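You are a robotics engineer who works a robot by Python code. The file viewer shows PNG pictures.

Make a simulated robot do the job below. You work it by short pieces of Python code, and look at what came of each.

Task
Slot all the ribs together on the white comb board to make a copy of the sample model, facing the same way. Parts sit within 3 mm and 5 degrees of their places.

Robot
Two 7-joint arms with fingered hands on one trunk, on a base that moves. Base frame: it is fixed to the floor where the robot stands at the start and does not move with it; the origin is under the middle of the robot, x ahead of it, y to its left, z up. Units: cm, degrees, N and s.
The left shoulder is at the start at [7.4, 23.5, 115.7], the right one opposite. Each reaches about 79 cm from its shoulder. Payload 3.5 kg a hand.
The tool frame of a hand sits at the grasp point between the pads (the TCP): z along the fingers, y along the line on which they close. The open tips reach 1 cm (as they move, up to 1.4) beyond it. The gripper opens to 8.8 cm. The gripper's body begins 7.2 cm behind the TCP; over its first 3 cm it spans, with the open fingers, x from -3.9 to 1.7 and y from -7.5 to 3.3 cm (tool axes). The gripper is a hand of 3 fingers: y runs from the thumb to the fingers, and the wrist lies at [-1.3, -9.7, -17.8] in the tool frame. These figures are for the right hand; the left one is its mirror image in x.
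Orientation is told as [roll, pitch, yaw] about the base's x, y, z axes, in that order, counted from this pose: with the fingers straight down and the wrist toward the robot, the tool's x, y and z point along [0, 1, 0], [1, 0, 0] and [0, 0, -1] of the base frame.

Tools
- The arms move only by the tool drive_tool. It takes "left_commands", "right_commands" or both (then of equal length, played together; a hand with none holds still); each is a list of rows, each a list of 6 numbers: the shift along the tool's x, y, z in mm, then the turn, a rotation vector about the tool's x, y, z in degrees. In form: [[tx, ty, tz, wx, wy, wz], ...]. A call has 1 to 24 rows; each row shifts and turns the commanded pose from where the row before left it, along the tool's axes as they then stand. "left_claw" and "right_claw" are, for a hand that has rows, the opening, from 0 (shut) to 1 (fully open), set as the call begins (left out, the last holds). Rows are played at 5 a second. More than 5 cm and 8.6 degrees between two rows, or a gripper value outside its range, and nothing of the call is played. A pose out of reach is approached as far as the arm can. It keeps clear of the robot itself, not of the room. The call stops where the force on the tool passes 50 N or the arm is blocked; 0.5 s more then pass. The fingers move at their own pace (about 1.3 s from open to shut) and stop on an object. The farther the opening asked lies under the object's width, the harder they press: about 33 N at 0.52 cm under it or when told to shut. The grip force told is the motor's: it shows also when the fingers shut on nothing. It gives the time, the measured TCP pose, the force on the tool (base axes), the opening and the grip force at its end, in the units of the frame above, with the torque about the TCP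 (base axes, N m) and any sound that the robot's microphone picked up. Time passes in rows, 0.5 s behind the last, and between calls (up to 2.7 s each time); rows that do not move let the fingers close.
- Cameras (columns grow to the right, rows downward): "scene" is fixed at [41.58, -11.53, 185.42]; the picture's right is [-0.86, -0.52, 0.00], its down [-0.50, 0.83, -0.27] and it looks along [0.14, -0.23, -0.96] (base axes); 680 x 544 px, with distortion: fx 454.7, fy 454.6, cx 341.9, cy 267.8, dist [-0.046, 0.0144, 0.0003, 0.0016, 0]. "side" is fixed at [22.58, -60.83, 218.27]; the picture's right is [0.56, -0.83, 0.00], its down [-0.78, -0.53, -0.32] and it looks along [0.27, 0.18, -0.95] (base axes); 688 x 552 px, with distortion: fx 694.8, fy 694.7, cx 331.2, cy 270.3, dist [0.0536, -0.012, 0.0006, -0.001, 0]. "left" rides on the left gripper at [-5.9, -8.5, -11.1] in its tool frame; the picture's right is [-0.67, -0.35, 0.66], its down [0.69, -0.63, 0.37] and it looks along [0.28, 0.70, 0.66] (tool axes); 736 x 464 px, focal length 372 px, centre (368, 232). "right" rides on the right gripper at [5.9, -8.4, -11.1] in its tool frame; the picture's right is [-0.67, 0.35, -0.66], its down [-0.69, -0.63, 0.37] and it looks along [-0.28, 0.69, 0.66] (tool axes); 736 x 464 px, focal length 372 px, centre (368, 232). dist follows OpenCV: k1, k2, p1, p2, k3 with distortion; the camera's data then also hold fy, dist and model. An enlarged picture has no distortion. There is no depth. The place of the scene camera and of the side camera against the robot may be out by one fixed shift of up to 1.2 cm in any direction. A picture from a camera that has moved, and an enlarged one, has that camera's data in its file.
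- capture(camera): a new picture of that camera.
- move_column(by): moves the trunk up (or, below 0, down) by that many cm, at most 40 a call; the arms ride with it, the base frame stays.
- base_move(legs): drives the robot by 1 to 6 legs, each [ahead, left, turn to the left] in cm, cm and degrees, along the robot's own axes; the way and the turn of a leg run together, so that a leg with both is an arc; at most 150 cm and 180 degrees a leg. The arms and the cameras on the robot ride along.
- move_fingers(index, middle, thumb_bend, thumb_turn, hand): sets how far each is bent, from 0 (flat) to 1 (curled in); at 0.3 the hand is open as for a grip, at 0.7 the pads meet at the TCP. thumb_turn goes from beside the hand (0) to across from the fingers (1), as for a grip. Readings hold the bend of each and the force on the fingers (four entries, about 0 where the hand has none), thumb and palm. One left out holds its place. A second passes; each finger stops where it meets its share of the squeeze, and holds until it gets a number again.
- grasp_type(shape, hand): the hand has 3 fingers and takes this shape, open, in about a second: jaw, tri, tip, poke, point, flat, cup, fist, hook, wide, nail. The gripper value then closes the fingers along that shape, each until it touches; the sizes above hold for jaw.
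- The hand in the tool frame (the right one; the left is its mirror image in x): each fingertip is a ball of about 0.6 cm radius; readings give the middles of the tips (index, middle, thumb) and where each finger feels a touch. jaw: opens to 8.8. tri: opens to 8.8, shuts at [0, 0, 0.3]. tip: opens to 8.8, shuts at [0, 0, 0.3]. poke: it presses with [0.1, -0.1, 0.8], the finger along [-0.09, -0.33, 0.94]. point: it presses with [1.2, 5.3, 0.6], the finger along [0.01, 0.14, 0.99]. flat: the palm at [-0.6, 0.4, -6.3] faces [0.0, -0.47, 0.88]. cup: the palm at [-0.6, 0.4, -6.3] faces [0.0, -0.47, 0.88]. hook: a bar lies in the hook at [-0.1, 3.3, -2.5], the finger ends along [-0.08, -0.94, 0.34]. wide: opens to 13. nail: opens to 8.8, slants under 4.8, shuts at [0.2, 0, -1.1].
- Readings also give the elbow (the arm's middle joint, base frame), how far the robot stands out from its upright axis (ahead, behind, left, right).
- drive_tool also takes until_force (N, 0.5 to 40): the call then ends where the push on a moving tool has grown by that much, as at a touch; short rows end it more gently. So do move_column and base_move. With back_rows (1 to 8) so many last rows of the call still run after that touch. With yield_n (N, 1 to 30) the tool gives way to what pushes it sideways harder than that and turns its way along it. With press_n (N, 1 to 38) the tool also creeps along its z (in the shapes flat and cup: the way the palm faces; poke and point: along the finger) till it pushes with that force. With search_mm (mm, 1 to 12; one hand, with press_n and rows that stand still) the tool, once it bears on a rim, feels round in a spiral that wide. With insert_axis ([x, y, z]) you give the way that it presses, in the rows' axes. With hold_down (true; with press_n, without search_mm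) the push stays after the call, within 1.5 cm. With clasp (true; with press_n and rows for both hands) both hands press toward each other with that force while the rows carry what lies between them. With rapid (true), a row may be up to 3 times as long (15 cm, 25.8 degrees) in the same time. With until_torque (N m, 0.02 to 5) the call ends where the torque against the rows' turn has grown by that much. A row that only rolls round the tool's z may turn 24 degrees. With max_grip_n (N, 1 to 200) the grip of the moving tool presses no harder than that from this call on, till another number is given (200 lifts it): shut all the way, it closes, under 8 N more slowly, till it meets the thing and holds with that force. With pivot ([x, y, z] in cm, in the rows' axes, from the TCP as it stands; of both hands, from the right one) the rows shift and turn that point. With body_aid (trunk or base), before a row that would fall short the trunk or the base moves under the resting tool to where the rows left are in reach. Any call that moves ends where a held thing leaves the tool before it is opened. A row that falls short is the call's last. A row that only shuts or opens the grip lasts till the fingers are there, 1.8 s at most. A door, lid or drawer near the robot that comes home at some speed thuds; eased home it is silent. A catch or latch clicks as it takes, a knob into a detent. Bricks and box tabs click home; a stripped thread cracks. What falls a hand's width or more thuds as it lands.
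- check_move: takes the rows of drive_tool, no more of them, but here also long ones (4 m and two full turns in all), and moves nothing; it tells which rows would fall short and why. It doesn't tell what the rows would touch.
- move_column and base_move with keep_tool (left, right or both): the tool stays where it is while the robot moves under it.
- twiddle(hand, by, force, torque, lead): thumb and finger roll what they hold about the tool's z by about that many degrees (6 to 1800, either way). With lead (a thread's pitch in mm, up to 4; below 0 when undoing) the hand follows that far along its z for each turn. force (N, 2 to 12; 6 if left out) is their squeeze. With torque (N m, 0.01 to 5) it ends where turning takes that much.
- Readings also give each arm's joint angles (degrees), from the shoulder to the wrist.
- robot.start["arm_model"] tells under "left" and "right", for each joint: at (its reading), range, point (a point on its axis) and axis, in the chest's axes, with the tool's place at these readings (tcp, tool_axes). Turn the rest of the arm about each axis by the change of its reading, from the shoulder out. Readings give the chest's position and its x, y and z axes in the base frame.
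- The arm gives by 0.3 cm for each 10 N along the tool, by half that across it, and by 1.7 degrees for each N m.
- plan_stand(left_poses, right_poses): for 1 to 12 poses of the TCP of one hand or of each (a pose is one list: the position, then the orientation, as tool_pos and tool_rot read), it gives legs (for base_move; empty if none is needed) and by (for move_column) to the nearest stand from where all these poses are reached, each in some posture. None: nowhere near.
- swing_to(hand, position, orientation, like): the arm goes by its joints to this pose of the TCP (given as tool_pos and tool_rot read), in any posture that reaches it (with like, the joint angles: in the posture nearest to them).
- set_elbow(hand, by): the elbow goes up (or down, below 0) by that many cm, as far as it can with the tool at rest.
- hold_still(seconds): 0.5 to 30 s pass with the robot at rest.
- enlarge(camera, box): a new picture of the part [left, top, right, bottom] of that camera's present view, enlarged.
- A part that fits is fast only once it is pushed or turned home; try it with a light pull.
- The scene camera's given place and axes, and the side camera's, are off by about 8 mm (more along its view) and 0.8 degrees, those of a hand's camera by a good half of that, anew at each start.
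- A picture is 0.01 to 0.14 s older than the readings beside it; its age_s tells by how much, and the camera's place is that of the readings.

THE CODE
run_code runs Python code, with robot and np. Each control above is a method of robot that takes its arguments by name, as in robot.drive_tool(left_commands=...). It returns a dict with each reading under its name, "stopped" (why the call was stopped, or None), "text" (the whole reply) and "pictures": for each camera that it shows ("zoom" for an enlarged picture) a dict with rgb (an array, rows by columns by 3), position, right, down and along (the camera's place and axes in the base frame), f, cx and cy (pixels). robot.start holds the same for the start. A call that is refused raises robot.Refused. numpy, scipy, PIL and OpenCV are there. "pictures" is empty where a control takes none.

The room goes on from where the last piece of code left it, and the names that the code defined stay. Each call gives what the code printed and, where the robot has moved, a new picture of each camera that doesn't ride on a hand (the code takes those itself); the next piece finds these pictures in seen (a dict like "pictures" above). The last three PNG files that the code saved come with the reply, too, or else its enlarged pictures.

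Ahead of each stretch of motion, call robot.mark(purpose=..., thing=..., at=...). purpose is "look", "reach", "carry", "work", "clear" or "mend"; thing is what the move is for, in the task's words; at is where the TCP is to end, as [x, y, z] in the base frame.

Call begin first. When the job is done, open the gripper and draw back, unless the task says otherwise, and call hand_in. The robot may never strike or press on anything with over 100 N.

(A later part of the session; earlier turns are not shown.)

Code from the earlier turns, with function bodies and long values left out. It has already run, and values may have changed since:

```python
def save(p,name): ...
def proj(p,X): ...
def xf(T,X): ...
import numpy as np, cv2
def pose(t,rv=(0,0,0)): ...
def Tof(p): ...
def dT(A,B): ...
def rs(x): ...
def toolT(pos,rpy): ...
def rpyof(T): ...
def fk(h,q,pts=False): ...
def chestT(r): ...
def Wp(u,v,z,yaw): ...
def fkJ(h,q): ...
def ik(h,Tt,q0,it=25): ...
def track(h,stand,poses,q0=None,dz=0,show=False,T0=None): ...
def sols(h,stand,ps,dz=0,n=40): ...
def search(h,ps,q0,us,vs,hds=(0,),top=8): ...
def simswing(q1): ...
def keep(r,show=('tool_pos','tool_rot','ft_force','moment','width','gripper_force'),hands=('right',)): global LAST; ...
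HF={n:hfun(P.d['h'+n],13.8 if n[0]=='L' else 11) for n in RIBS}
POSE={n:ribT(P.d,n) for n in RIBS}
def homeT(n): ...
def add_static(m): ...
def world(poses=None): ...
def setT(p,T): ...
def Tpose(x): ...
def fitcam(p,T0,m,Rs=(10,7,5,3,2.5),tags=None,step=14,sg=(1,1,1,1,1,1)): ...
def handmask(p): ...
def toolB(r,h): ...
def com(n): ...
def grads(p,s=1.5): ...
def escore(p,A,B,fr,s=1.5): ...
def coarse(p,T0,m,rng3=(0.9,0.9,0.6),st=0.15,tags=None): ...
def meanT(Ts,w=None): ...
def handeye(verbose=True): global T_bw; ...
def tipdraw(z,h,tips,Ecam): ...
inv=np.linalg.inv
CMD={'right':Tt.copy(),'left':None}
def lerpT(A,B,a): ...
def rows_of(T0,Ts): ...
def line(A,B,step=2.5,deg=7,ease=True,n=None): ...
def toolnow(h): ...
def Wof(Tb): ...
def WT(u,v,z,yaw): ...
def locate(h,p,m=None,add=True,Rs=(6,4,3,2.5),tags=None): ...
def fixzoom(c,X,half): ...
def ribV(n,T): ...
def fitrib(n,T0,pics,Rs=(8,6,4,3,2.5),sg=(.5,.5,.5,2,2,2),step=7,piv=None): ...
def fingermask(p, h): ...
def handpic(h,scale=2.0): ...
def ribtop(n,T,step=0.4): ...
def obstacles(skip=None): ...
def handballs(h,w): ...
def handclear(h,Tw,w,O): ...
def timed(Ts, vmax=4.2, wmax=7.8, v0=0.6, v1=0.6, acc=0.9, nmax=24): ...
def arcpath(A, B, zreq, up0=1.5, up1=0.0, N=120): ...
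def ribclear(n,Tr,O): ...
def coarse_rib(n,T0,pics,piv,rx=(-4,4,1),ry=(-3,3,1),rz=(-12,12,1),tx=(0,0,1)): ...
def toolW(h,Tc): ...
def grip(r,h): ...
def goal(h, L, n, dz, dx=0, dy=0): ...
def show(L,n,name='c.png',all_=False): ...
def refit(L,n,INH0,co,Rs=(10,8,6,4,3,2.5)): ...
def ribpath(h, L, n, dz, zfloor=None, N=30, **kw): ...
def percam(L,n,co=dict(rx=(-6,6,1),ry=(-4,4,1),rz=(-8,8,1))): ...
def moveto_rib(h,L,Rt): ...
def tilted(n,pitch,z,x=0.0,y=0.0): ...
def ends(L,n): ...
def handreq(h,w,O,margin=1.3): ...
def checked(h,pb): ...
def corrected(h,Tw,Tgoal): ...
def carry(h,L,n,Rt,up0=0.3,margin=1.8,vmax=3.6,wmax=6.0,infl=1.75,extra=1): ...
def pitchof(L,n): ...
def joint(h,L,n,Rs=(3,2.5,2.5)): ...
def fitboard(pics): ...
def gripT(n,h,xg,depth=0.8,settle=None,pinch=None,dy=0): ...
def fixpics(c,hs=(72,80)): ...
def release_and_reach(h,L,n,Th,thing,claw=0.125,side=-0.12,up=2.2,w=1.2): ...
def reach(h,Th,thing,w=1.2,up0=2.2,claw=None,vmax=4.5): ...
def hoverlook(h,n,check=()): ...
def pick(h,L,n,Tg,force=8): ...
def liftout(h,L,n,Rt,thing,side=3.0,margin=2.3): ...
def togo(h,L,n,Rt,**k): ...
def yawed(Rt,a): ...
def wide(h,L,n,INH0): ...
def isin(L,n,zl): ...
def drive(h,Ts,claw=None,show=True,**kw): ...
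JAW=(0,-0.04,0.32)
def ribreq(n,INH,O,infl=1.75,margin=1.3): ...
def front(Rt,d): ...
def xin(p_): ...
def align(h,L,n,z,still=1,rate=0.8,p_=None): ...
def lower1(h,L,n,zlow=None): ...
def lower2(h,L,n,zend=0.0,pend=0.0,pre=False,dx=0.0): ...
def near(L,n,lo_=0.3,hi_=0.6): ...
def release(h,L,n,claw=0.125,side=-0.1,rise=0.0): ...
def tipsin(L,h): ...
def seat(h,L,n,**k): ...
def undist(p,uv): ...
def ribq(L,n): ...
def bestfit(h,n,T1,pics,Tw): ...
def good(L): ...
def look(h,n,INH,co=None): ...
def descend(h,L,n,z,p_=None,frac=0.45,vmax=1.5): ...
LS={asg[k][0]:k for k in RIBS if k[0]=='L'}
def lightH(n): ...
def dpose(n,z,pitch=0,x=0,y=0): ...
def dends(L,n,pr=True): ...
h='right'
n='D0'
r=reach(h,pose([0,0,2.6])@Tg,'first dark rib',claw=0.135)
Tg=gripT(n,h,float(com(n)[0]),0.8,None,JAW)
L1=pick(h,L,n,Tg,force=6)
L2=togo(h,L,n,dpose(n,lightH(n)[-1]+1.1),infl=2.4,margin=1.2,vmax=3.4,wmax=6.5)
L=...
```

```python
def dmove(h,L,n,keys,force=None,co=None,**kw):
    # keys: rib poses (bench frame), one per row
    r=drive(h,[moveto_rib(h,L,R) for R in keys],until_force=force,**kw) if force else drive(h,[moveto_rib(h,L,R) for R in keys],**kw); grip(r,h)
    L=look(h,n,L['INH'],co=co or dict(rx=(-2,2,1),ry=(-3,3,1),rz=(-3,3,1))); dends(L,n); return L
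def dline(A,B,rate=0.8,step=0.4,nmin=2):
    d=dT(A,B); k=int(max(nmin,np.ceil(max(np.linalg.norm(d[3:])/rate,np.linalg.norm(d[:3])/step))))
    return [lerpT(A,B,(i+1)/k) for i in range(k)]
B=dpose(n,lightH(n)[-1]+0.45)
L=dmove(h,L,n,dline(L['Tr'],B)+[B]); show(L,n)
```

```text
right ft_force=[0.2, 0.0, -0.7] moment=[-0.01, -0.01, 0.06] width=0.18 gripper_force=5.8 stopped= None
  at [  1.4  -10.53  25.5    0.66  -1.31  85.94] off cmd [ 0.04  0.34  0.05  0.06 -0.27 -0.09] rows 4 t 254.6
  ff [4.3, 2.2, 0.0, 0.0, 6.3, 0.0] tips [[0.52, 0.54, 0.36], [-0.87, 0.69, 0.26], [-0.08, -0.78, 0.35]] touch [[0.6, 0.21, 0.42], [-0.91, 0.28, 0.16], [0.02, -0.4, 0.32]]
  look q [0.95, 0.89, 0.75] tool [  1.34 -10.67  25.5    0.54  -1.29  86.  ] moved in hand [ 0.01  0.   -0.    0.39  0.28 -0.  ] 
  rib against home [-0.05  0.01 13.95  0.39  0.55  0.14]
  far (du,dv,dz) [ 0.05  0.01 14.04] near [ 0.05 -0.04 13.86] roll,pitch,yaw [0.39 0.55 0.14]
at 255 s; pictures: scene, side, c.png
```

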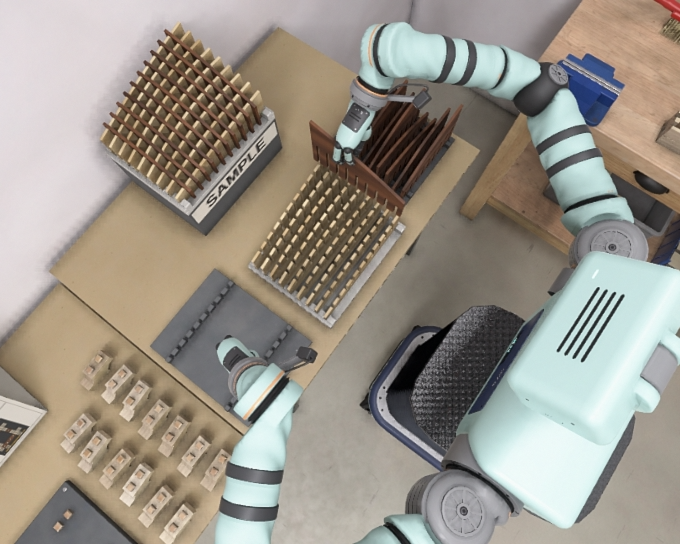

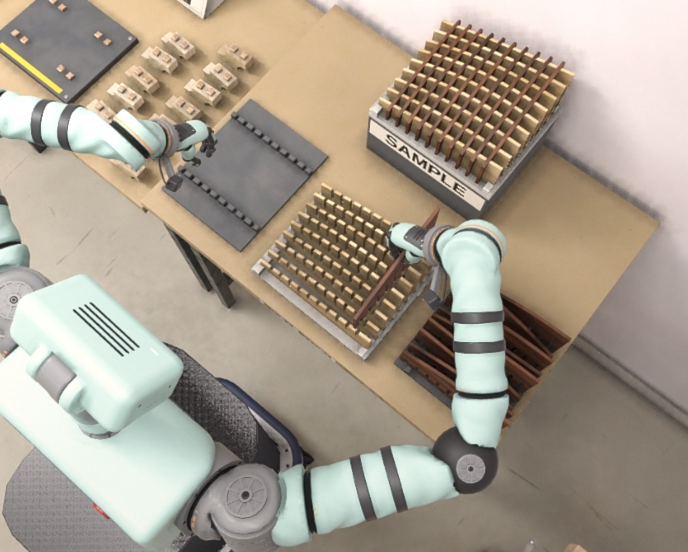

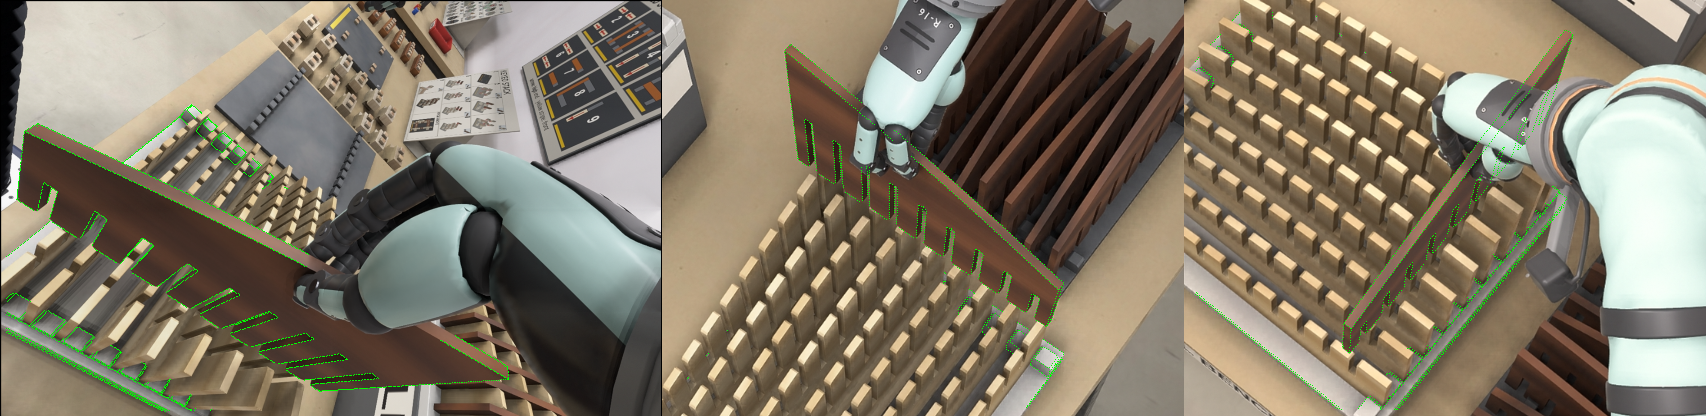

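```python
H8=lightH(n)[-1]
keys=[lerpT(L['Tr'],dpose(n,H8+0.1),0.5),dpose(n,H8+0.1)]+[dpose(n,z) for z in np.arange(H8-0.25,H8/2+0.6,-0.48)]
L=dmove(h,L,n,keys,force=3); tipsin(L,h); show(L,n)
```

```text
right ft_force=[0.0, 0.1, -0.3] moment=[-0.01, 0.06, 0.0] width=0.12 gripper_force=6.2 stopped= None
  at [  1.43 -10.53  19.16   1.66  -1.42  86.1 ] off cmd [ 0.08  0.41 -0.02  0.3   0.16 -0.4 ] rows 15 t 258.0
  ff [4.7, 2.1, 0.0, 0.0, 6.6, 0.0] tips [[0.6, 0.64, 0.33], [-0.89, 0.7, 0.18], [-0.08, -0.78, 0.35]] touch [[0.57, 0.12, 0.45], [-0.98, 0.32, 0.25], [0.13, -0.39, 0.38]]
  look q [0.83, 0.9, 0.78] tool [  1.35 -10.71  19.13   1.57  -1.51  85.97] moved in hand [ 0.02  0.01  0.03 -0.24 -2.48 -0.15] 
  rib against home [ 0.6  -0.04  7.71 -0.13 -2.95 -0.01]
  far (du,dv,dz) [-0.61  0.04  7.21] near [-0.59  0.04  8.2 ] roll,pitch,yaw [-0.13 -2.95 -0.01]
  tips in rib [[-0.86, -0.76, 10.38], [-2.34, -0.72, 10.57], [-1.44, 0.7, 10.34]]
at 258 s; pictures: scene, side, c.png
```

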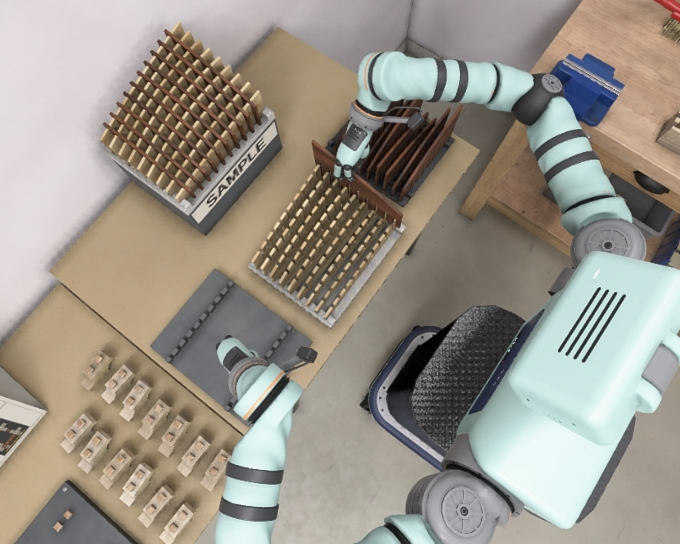

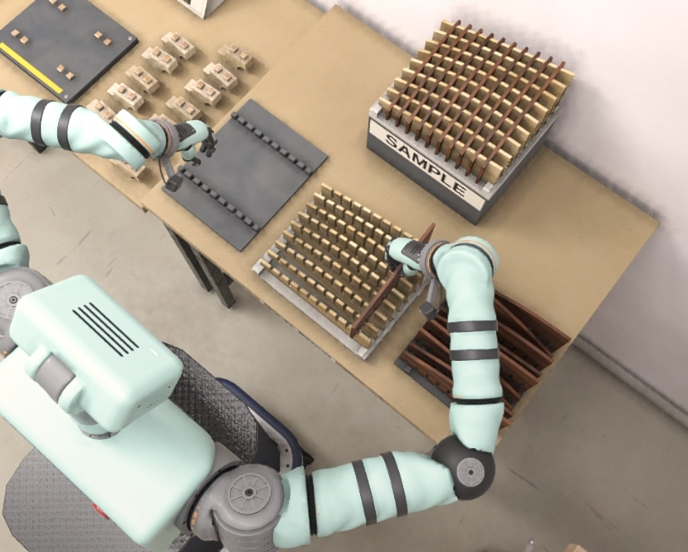

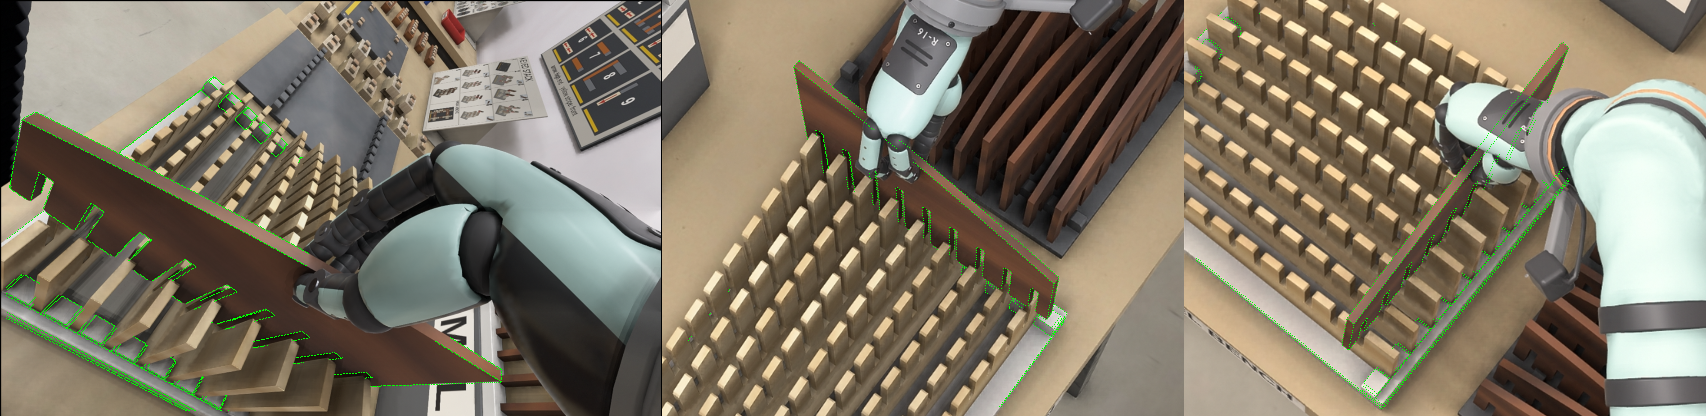

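```python
B=dpose(n,7.55,pitch=0.3,y=0.04)
L=dmove(h,L,n,dline(L['Tr'],B,rate=0.9)+[B]); tipsin(L,h); show(L,n)
```

```text
right ft_force=[-0.8, -0.4, -0.6] moment=[0.0, -0.01, 0.05] width=0.12 gripper_force=5.9 stopped= None
  at [  1.5  -10.74  19.3   -1.71  -1.78  86.06] off cmd [-0.02  0.26 -0.22  0.04  0.04 -0.25] rows 5 t 259.3
  ff [4.5, 2.1, 0.0, 0.0, 6.5, 0.0] tips [[0.6, 0.64, 0.33], [-0.89, 0.7, 0.18], [-0.08, -0.78, 0.35]] touch [[0.57, 0.24, 0.38], [-0.87, 0.32, 0.24], [0.12, -0.38, 0.34]]
  look q [0.9, 0.89, 0.82] tool [  1.35 -10.74  19.19  -1.85  -1.79  86.04] moved in hand [-0.01 -0.02 -0.04  0.04 -3.19 -0.  ] 
  rib against home [ 0.54 -0.02  7.72 -0.14 -2.7  -0.03]
  far (du,dv,dz) [-0.55  0.02  7.27] near [-0.53  0.03  8.18] roll,pitch,yaw [-0.14 -2.7  -0.03]
  tips in rib [[-0.85, -0.75, 10.39], [-2.33, -0.7, 10.66], [-1.44, 0.71, 10.38]]
at 259 s; pictures: scene, side, c.png
```

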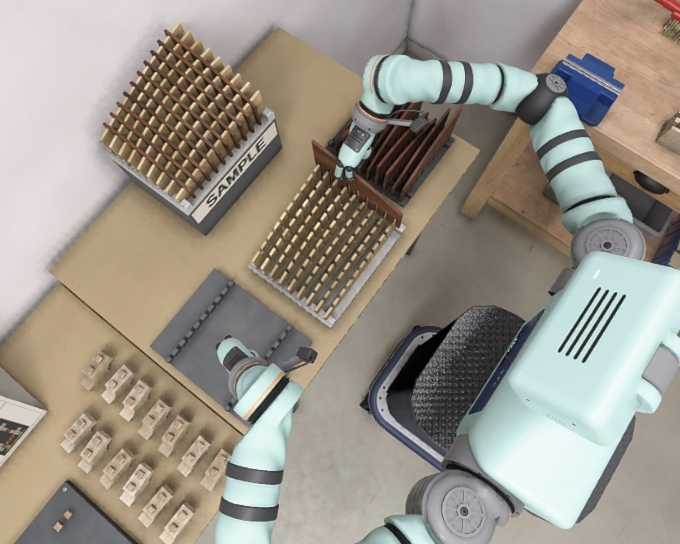

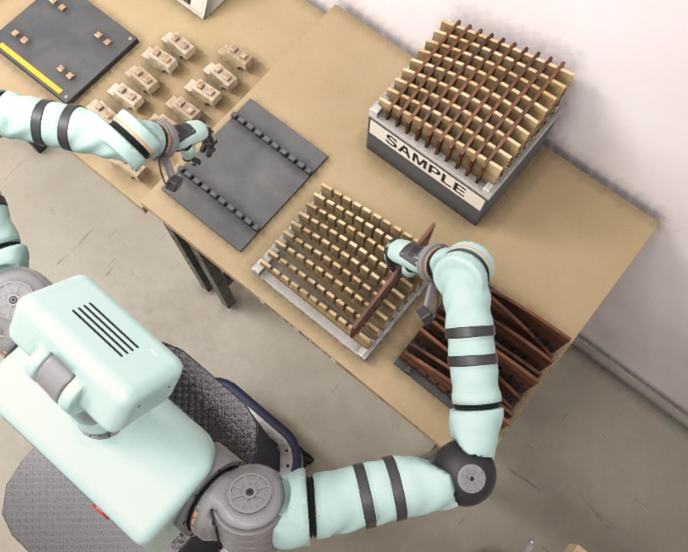

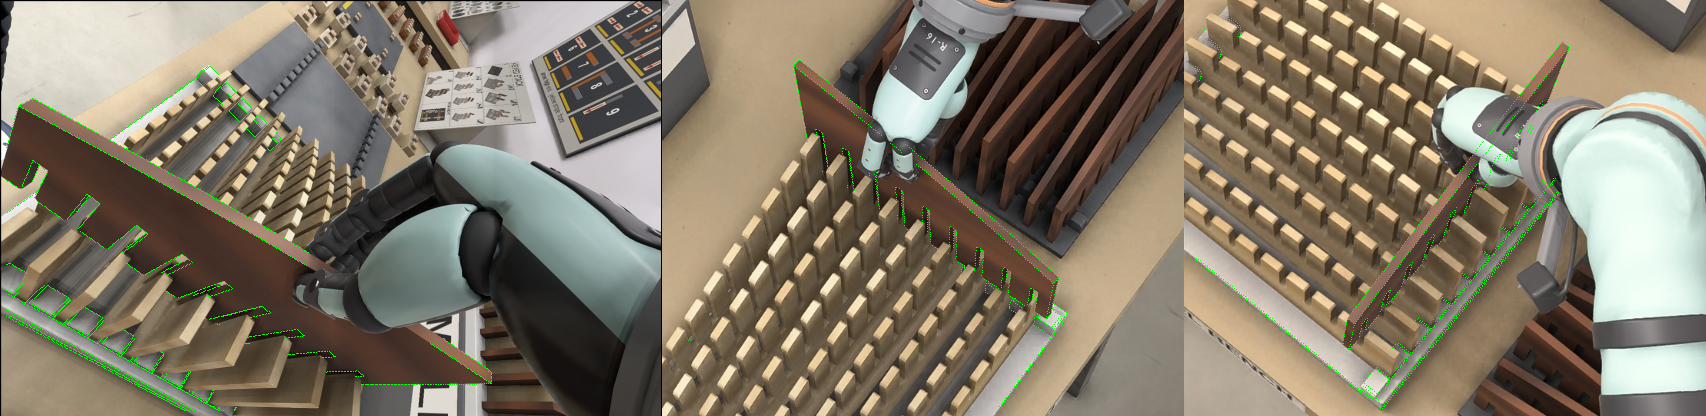

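```python
def hzoom(h,L,X,hw=62):
    q=L['pics'][0]; p=proj(q,np.array([X],float))[0]/2
    b=[int(np.clip(p[0]-hw,0,736-2*hw)),int(np.clip(p[1]-hw*0.63,0,464-2*hw*0.63))]; b+=[b[0]+2*hw,b[1]+int(2*hw*0.63)]
    return robot.enlarge(camera=h,box=b)['pictures']['zoom']['rgb']
ims=[hzoom(h,L,[u,-10.8,z]) for u,z in ((-7.2,8.9),(-2.4,9.5))]
a=fixzoom('scene',np.array([-6,-10.8,8.]),22)['rgb']; b=fixzoom('side',np.array([-6,-10.8,8.]),26)['rgb']
import cv2
g=lambda i:(255*(i/255.)**0.7).astype(np.uint8)
save(np.vstack([np.hstack([cv2.resize(g(i),(736,464)) for i in ims]),np.hstack([cv2.resize(g(i),(736,590)) for i in (a,b)])]),'c.png')
```

```text
at 259 s; pictures: c.png
```

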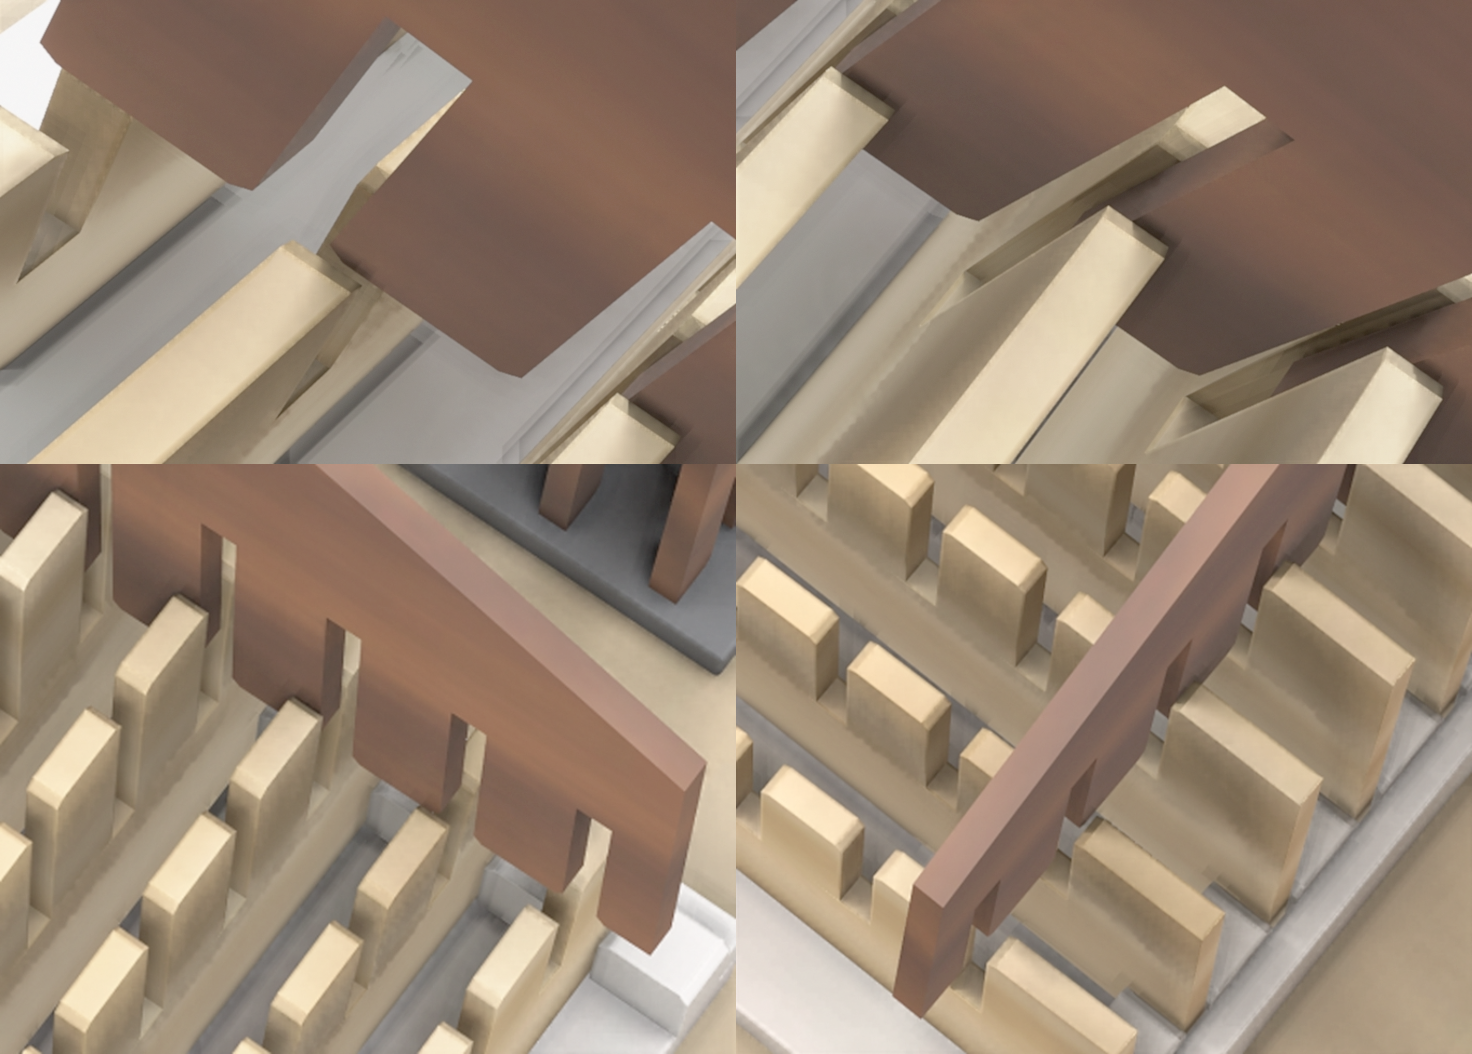

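```python
def lightoff(extra=None,pics=None):
    old={k:POSE[k] for k in (extra or {})}; POSE.update(extra or {})
    pics=(pics or [])+fixpics(np.array([0,0,5.]),hs=(76,88)); out=[]
    for i in range(9):
        k=LS[i]; Tk,inf,sd=fitrib(k,POSE[k],pics,Rs=(3,2.5,2.5)); POSE[k]=Tk
        X=np.array([(i-4)*2.4,0,0.8+HF[k](0)]); e=xf(Tk@inv(homeT(k)),X)-X; out.append(e)
    POSE.update(old); out=np.array(out); print('light ribs k=0..8 top du',out[:,0].round(2),'\n   dv',out[:,1].round(2),'\n   dz',out[:,2].round(2)); return out
_=lightoff({n:L['Tr']}); _=lightoff({n:L['Tr']},[L['pics'][0]])
```

```text
light ribs k=0..8 top du [ 0.02 -0.09  0.05 -0.02  0.01 -0.01 -0.02 -0.01 -0.02] 
   dv [-0.03 -0.01  0.05  0.04  0.05  0.04  0.01 -0.    0.02] 
   dz [-0.04 -0.04  0.02 -0.01  0.03  0.05  0.05  0.07  0.06]
light ribs k=0..8 top du [ 0.01 -0.09  0.07 -0.02  0.01 -0.01 -0.02 -0.01 -0.02] 
   dv [-0.01  0.    0.06  0.04  0.04  0.04  0.   -0.01  0.02] 
   dz [ 0.03 -0.03 -0.08 -0.    0.03  0.04  0.04  0.06  0.05]
at 259 s; pictures: 1390_zoom.png, 1391_zoom.png, 1392_zoom.png
```

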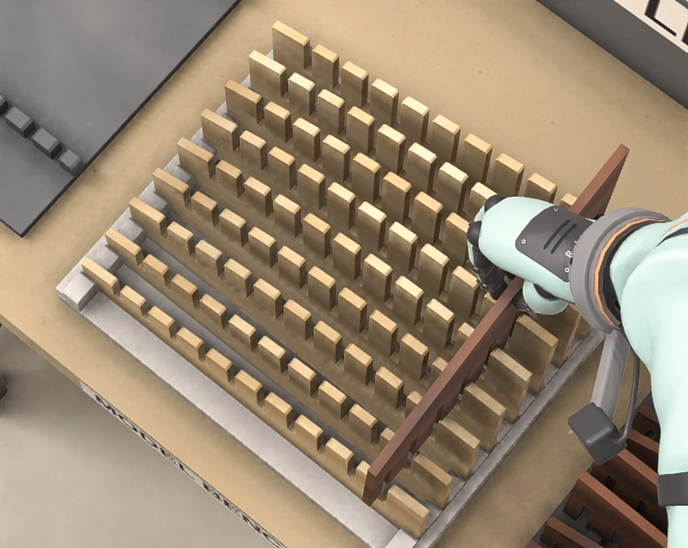

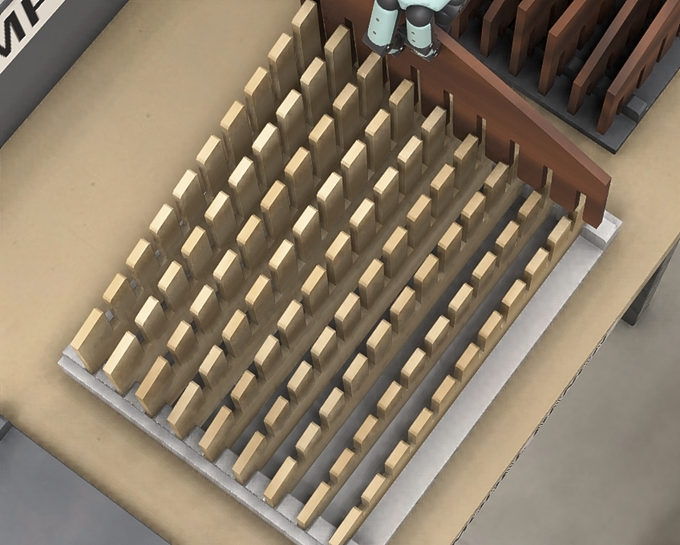

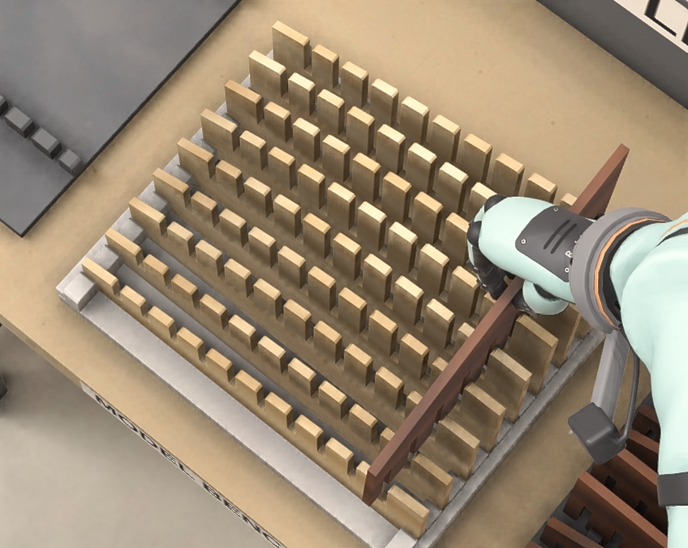

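```python
A=L['Tr']; S=lambda dv:pose([0,dv,0])
B=dpose(n,7.6,pitch=0.0)
keys=[S(-0.12)@A,S(-0.25)@A,S(-0.25)@lerpT(A,B,0.15),S(-0.15)@lerpT(A,B,0.45),S(-0.07)@lerpT(A,B,0.75),S(-0.04)@B,S(-0.04)@B]
L=dmove(h,L,n,keys,claw=0,max_grip_n=11); tipsin(L,h); _=lightoff({n:L['Tr']}); show(L,n)
```

```text
right ft_force=[-0.4, -0.5, -0.8] moment=[0.02, 0.03, 0.01] width=0.12 gripper_force=10.7 stopped= None
  at [  1.57 -10.98  18.98  -4.2   -1.73  86.17] off cmd [-0.05  0.05  0.05  0.13  0.26 -0.26] rows 7 t 260.8
  ff [7.5, 3.3, 0.0, 0.1, 10.8, 0.0] tips [[0.51, 0.51, 0.3], [-0.89, 0.7, 0.18], [-0.08, -0.78, 0.35]] touch [[0.36, 0.24, 0.32], [-1.03, 0.3, 0.33], [0.04, -0.42, 0.32]]
  look q [0.91, 0.86, 0.81] tool [  1.42 -10.82  18.99  -4.37  -1.85  86.17] moved in hand [-0.07 -0.    0.04 -0.52  1.12  0.07] 
  rib against home [-0.28 -0.02  7.46 -0.55  0.94  0.09]
  far (du,dv,dz) [0.28 0.03 7.61] near [0.29 0.01 7.3 ] roll,pitch,yaw [-0.55  0.94  0.09]
  tips in rib [[-0.86, -0.61, 10.39], [-2.26, -0.7, 10.6], [-1.36, 0.72, 10.35]]
light ribs k=0..8 top du [ 0.02  0.04  0.02 -0.02  0.01 -0.01 -0.02 -0.    0.1 ] 
   dv [-0.03 -0.01  0.02  0.02  0.01  0.01  0.02  0.01  0.  ] 
   dz [-0.03 -0.05  0.   -0.    0.03  0.05  0.05  0.06  0.06]
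at 261 s; pictures: scene, side, c.png
```

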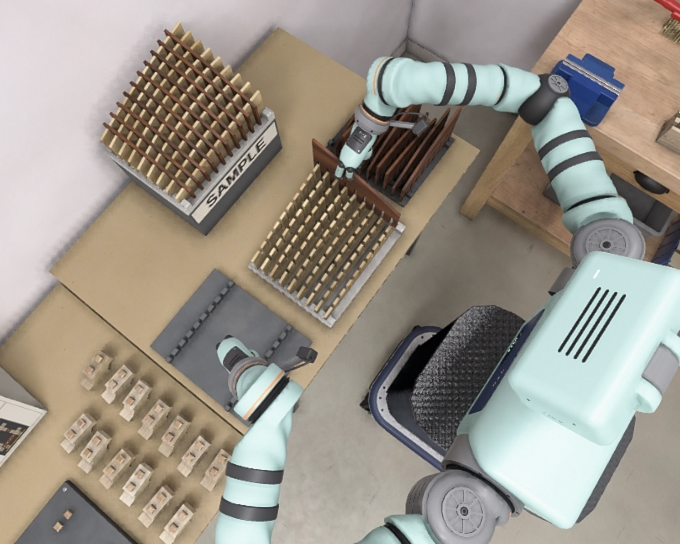

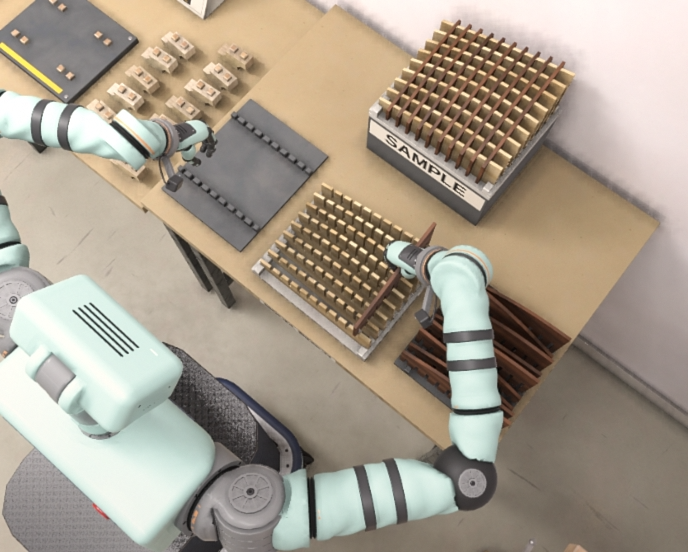

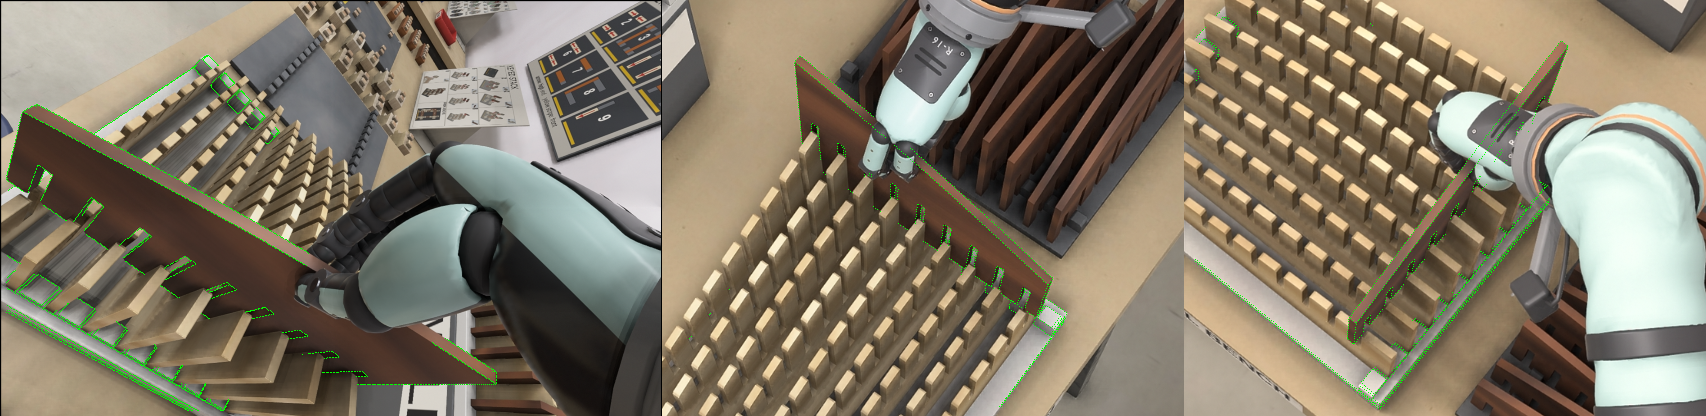

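```python
B=dpose(n,7.3); 
keys=[lerpT(L['Tr'],B,0.5),B,dpose(n,7.15),dpose(n,7.0)]
L=dmove(h,L,n,keys); tipsin(L,h); show(L,n)
```

```text
right ft_force=[0.4, -0.3, -0.7] moment=[0.02, -0.02, 0.02] width=0.14 gripper_force=10.8 stopped= None
  at [  1.41 -10.73  18.59  -3.51  -1.25  85.69] off cmd [-0.    0.21 -0.03  0.03  0.04  0.12] rows 4 t 261.9
  ff [7.6, 3.5, 0.0, 0.0, 10.9, 0.0] tips [[0.51, 0.51, 0.3], [-0.89, 0.7, 0.18], [-0.08, -0.78, 0.35]] touch [[0.36, 0.14, 0.23], [-1.01, 0.33, 0.37], [0.05, -0.34, 0.29]]
  look q [0.84, 0.89, 0.77] tool [  1.33 -10.73  18.54  -3.59  -1.28  85.75] moved in hand [ 0.02  0.02  0.02 -0.06  0.46  0.2 ] 
  rib against home [-0.11 -0.02  7.03 -0.09  0.57 -0.11]
  far (du,dv,dz) [ 0.11 -0.    7.13] near [0.11 0.03 6.94] roll,pitch,yaw [-0.09  0.57 -0.11]
  tips in rib [[-0.87, -0.63, 10.38], [-2.28, -0.71, 10.57], [-1.37, 0.7, 10.33]]
at 262 s; pictures: scene, side, c.png
```

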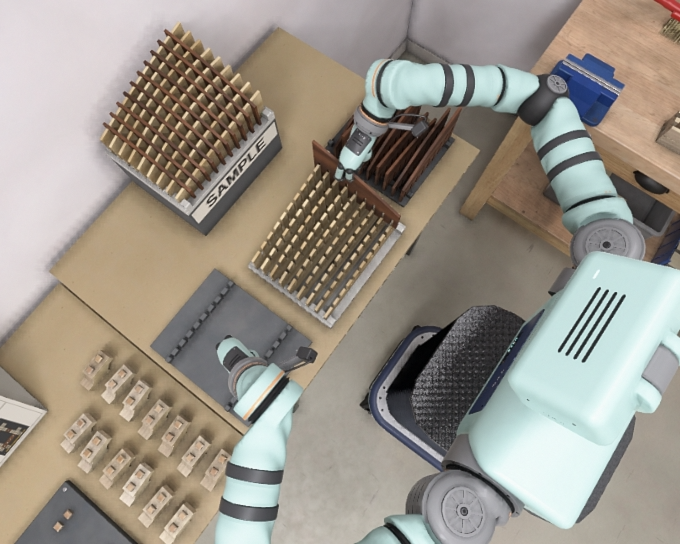

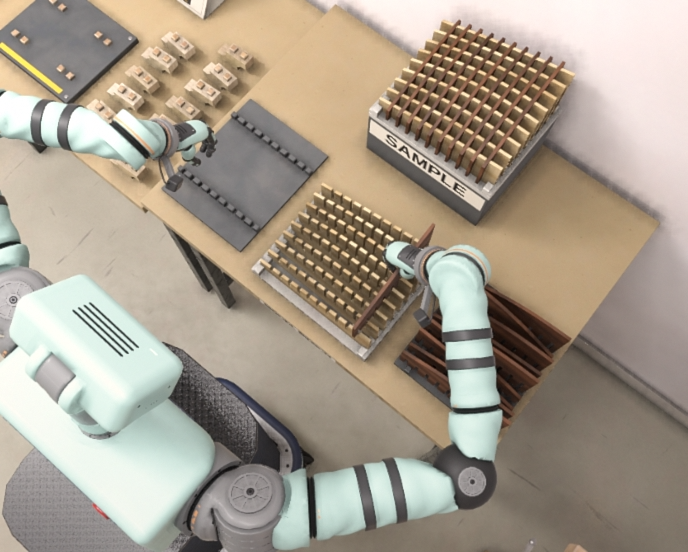

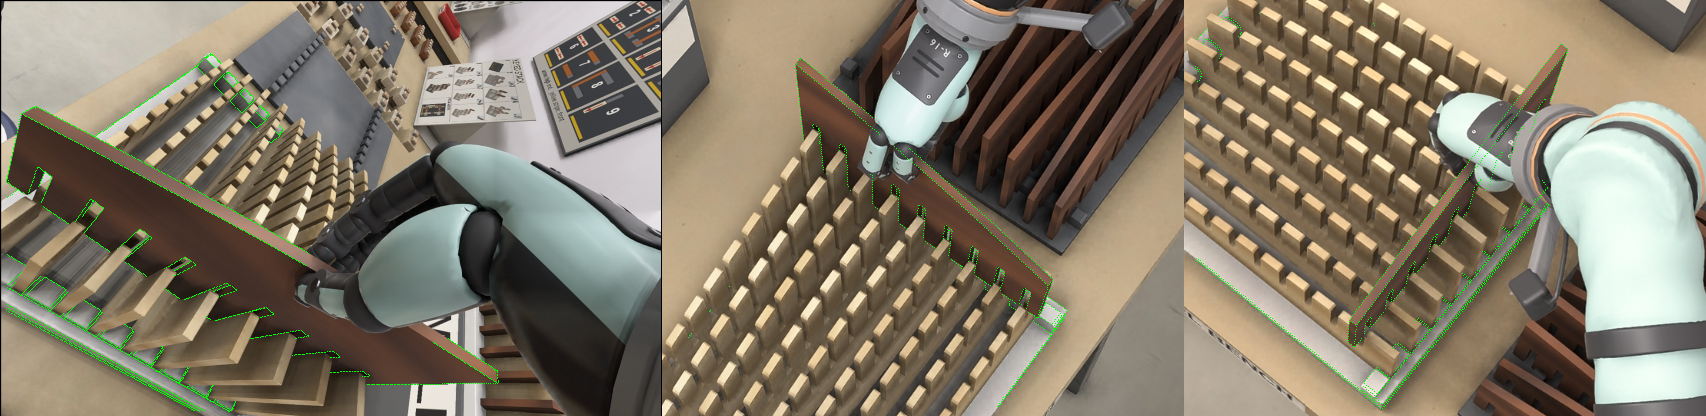

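```python
keys=[dpose(n,z,pitch=-0.15,x=0.03) for z in (7.0,6.85,6.65,6.4,6.1,5.8,5.45,5.1)]
L=dmove(h,L,n,keys,force=4); tipsin(L,h); show(L,n)
```

```text
right ft_force=[0.4, -0.3, -0.4] moment=[0.03, -0.02, -0.05] width=0.01 gripper_force=10.8 stopped= None
  at [  1.42 -10.63  16.61  -3.05  -0.88  86.26] off cmd [-0.    0.31 -0.    0.24 -0.21 -0.37] rows 8 t 263.9
  ff [7.6, 3.3, 0.0, 0.0, 10.6, 0.0] tips [[0.59, 0.43, 0.39], [-0.89, 0.7, 0.18], [-0.08, -0.78, 0.35]] touch [[0.52, 0.2, 0.41], [-1.03, 0.36, 0.32], [-0.06, -0.47, 0.29]]
  look q [0.88, 0.89, 0.81] tool [  1.26 -10.66  16.63  -3.19  -0.99  86.25] moved in hand [ 0.02 -0.01 -0.04  0.26  0.57 -0.53] 
  rib against home [-0.04  0.    5.08  0.43  0.72 -0.13]
  far (du,dv,dz) [ 0.04 -0.02  5.2 ] near [0.05 0.02 4.96] roll,pitch,yaw [ 0.43  0.72 -0.13]
  tips in rib [[-0.81, -0.54, 10.33], [-2.29, -0.71, 10.61], [-1.4, 0.71, 10.37]]
at 264 s; pictures: scene, side, c.png
```

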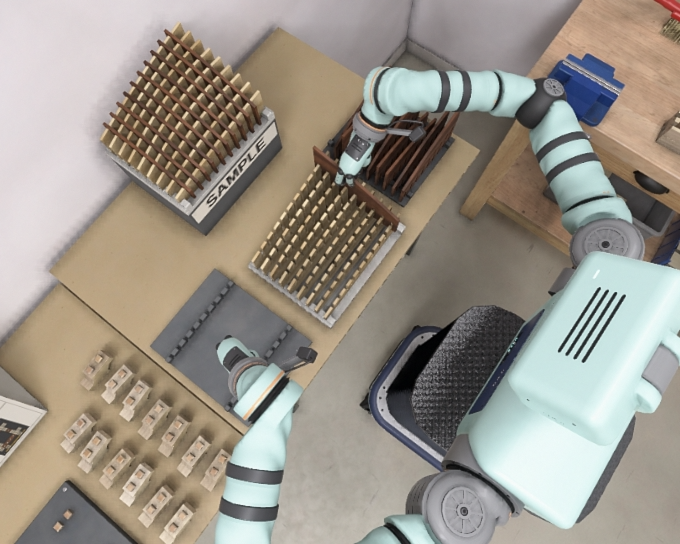

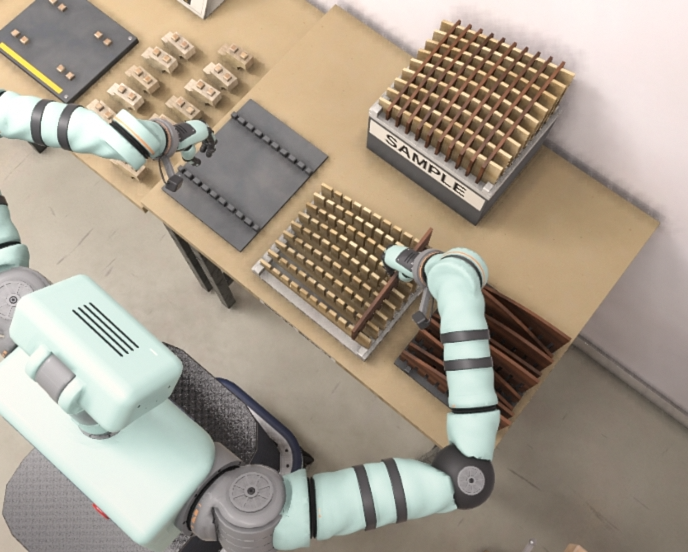

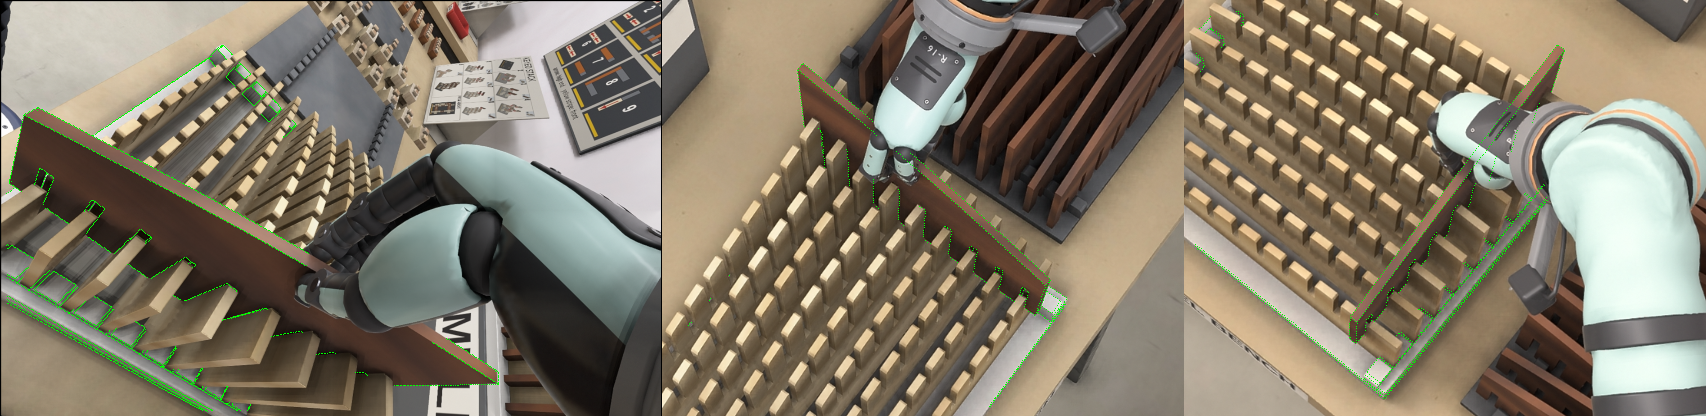

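```python
def zstop(h,L,n,margin=0.12,w=0.9):
    O=obstacles(n)
    for z in np.arange(0.6,3,0.05):
        if handclear(h,dpose(n,z)@inv(L['INH']),w,O)>margin: return float(z)
ze=zstop(h,L,n); print('stop at',ze); z0=dends(L,n,False)[:,2].mean()
keys=[dpose(n,z,pitch=0.2) for z in np.linspace(z0,ze,int(np.ceil((z0-ze)/0.45))+1)[1:]]
L=dmove(h,L,n,keys,force=4,claw=0,max_grip_n=6); tipsin(L,h); show(L,n)
```

```text
stop at 1.9000000000000012
right ft_force=[-1.4, 0.7, -0.3] moment=[-0.02, 0.04, -0.02] width=0.02 gripper_force=5.9 stopped= None
  at [  1.41 -10.81  13.33  -2.57  -1.36  86.18] off cmd [ 0.07  0.2   0.08  0.16 -0.27 -0.16] rows 8 t 265.8
  ff [4.5, 2.4, 0.1, 0.1, 6.1, 0.1] tips [[0.45, 0.58, 0.35], [-0.89, 0.7, 0.18], [-0.08, -0.78, 0.35]] touch [[0.53, 0.23, 0.38], [-0.84, 0.24, 0.29], [-0.08, -0.47, 0.25]]
  look q [0.85, 0.93, 0.83] tool [  1.38 -10.77  13.38  -2.8   -1.33  86.25] moved in hand [ 0.02  0.01 -0.   -0.59 -0.38  0.29] 
  rib against home [-0.01 -0.04  1.84 -0.52 -0.02  0.16]
  far (du,dv,dz) [0.01 0.07 1.84] near [0.01 0.01 1.84] roll,pitch,yaw [-0.52 -0.02  0.16]
  tips in rib [[-0.97, -0.69, 10.38], [-2.31, -0.72, 10.61], [-1.41, 0.7, 10.38]]
at 266 s; pictures: scene, side, c.png
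```

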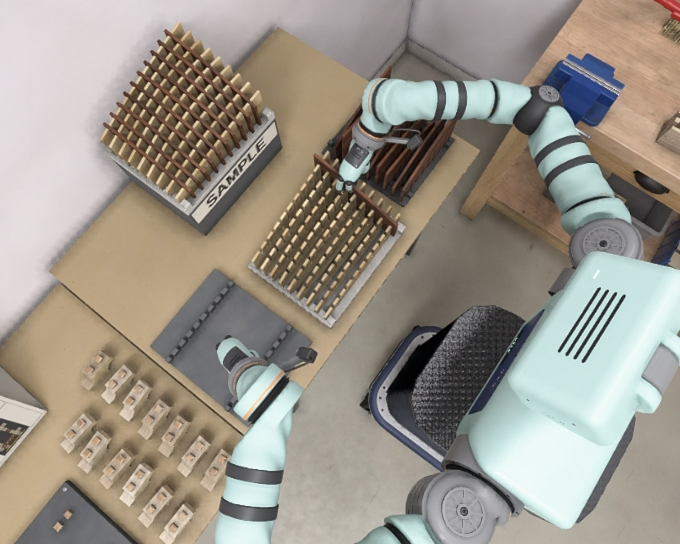

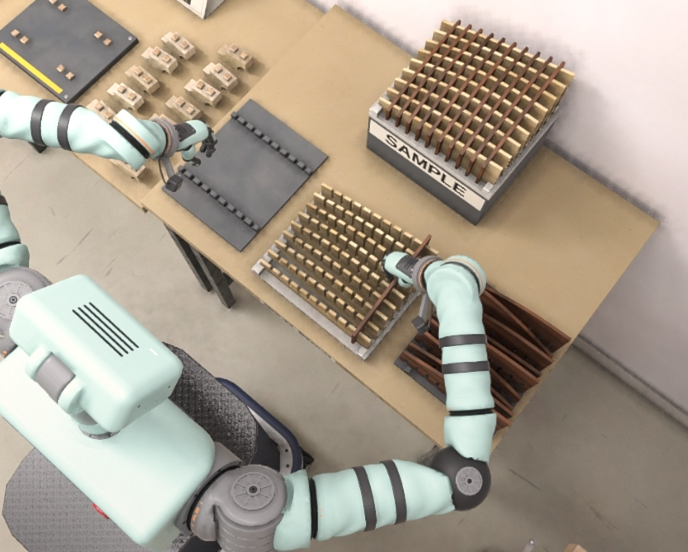

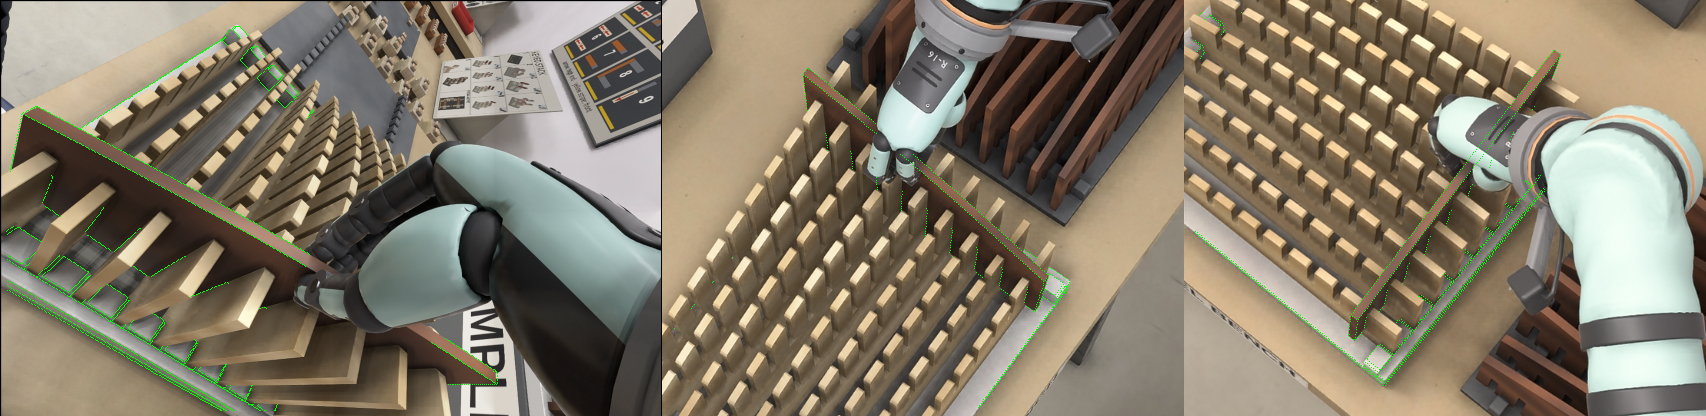

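```python
def dcheck(n,zs=(0,0.3,0.6,0.9,1.2,1.5,1.8),pics=None):
    pics=(pics or [])+fixpics(xf(homeT(n),[0,0,6])); best=None
    for z in zs:
        Tk,inf,sd=fitrib(n,dpose(n,z),pics,Rs=(3,2.5,2.5)); s=sum(i[0]*i[3] for i in inf)
        if best is None or s>best[0]: best=(s,Tk,inf)
    print('  placed',n,best[2],'against home',dT(homeT(n),best[1]).round(2)); POSE[n]=best[1]; return dT(homeT(n),best[1])
r=release(h,L,n,claw=0.135,side=0.0,rise=0.3)
d=dcheck(n)
p=handpic(h); Tc=locate(h,p); Lr=dict(Tw=toolW(h,Tc),Tr=POSE[n],pics=[setT(p,Tc)]+fixpics(xf(POSE[n],[0,0,5]))); show(Lr,n)
```

```text
right ft_force=[-1.3, -0.2, -0.5] moment=[-0.03, 0.01, 0.01] width=1.08 gripper_force=0.0 stopped= None
  at [  1.34 -10.75  13.73  -2.75  -1.31  86.27] off cmd [ 0.13  0.25 -0.01  0.21 -0.46 -0.25] rows 4 t 267.9
  ff [0.0, 0.0, 0.0, 0.1, 0.0, 0.0] tips [[0.53, 1.08, 0.36], [-1.01, 1.17, 0.41], [0.03, -1.26, 0.26]] touch None
  placed D0 [(130, 130, 0.12, 0.92), (131, 143, 0.14, 0.86)] against home [-0.   -0.01  0.03 -0.08 -0.08  0.14]
cam fit {'n': 2721, 'tot': 2817, 'med': 0.55, 'in1': 0.71} tool in W [  1.29 -10.75  13.66  -2.78  -1.32  86.29] minus predicted [-0.05  0.   -0.07]
at 268 s; pictures: scene, side, c.png
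```

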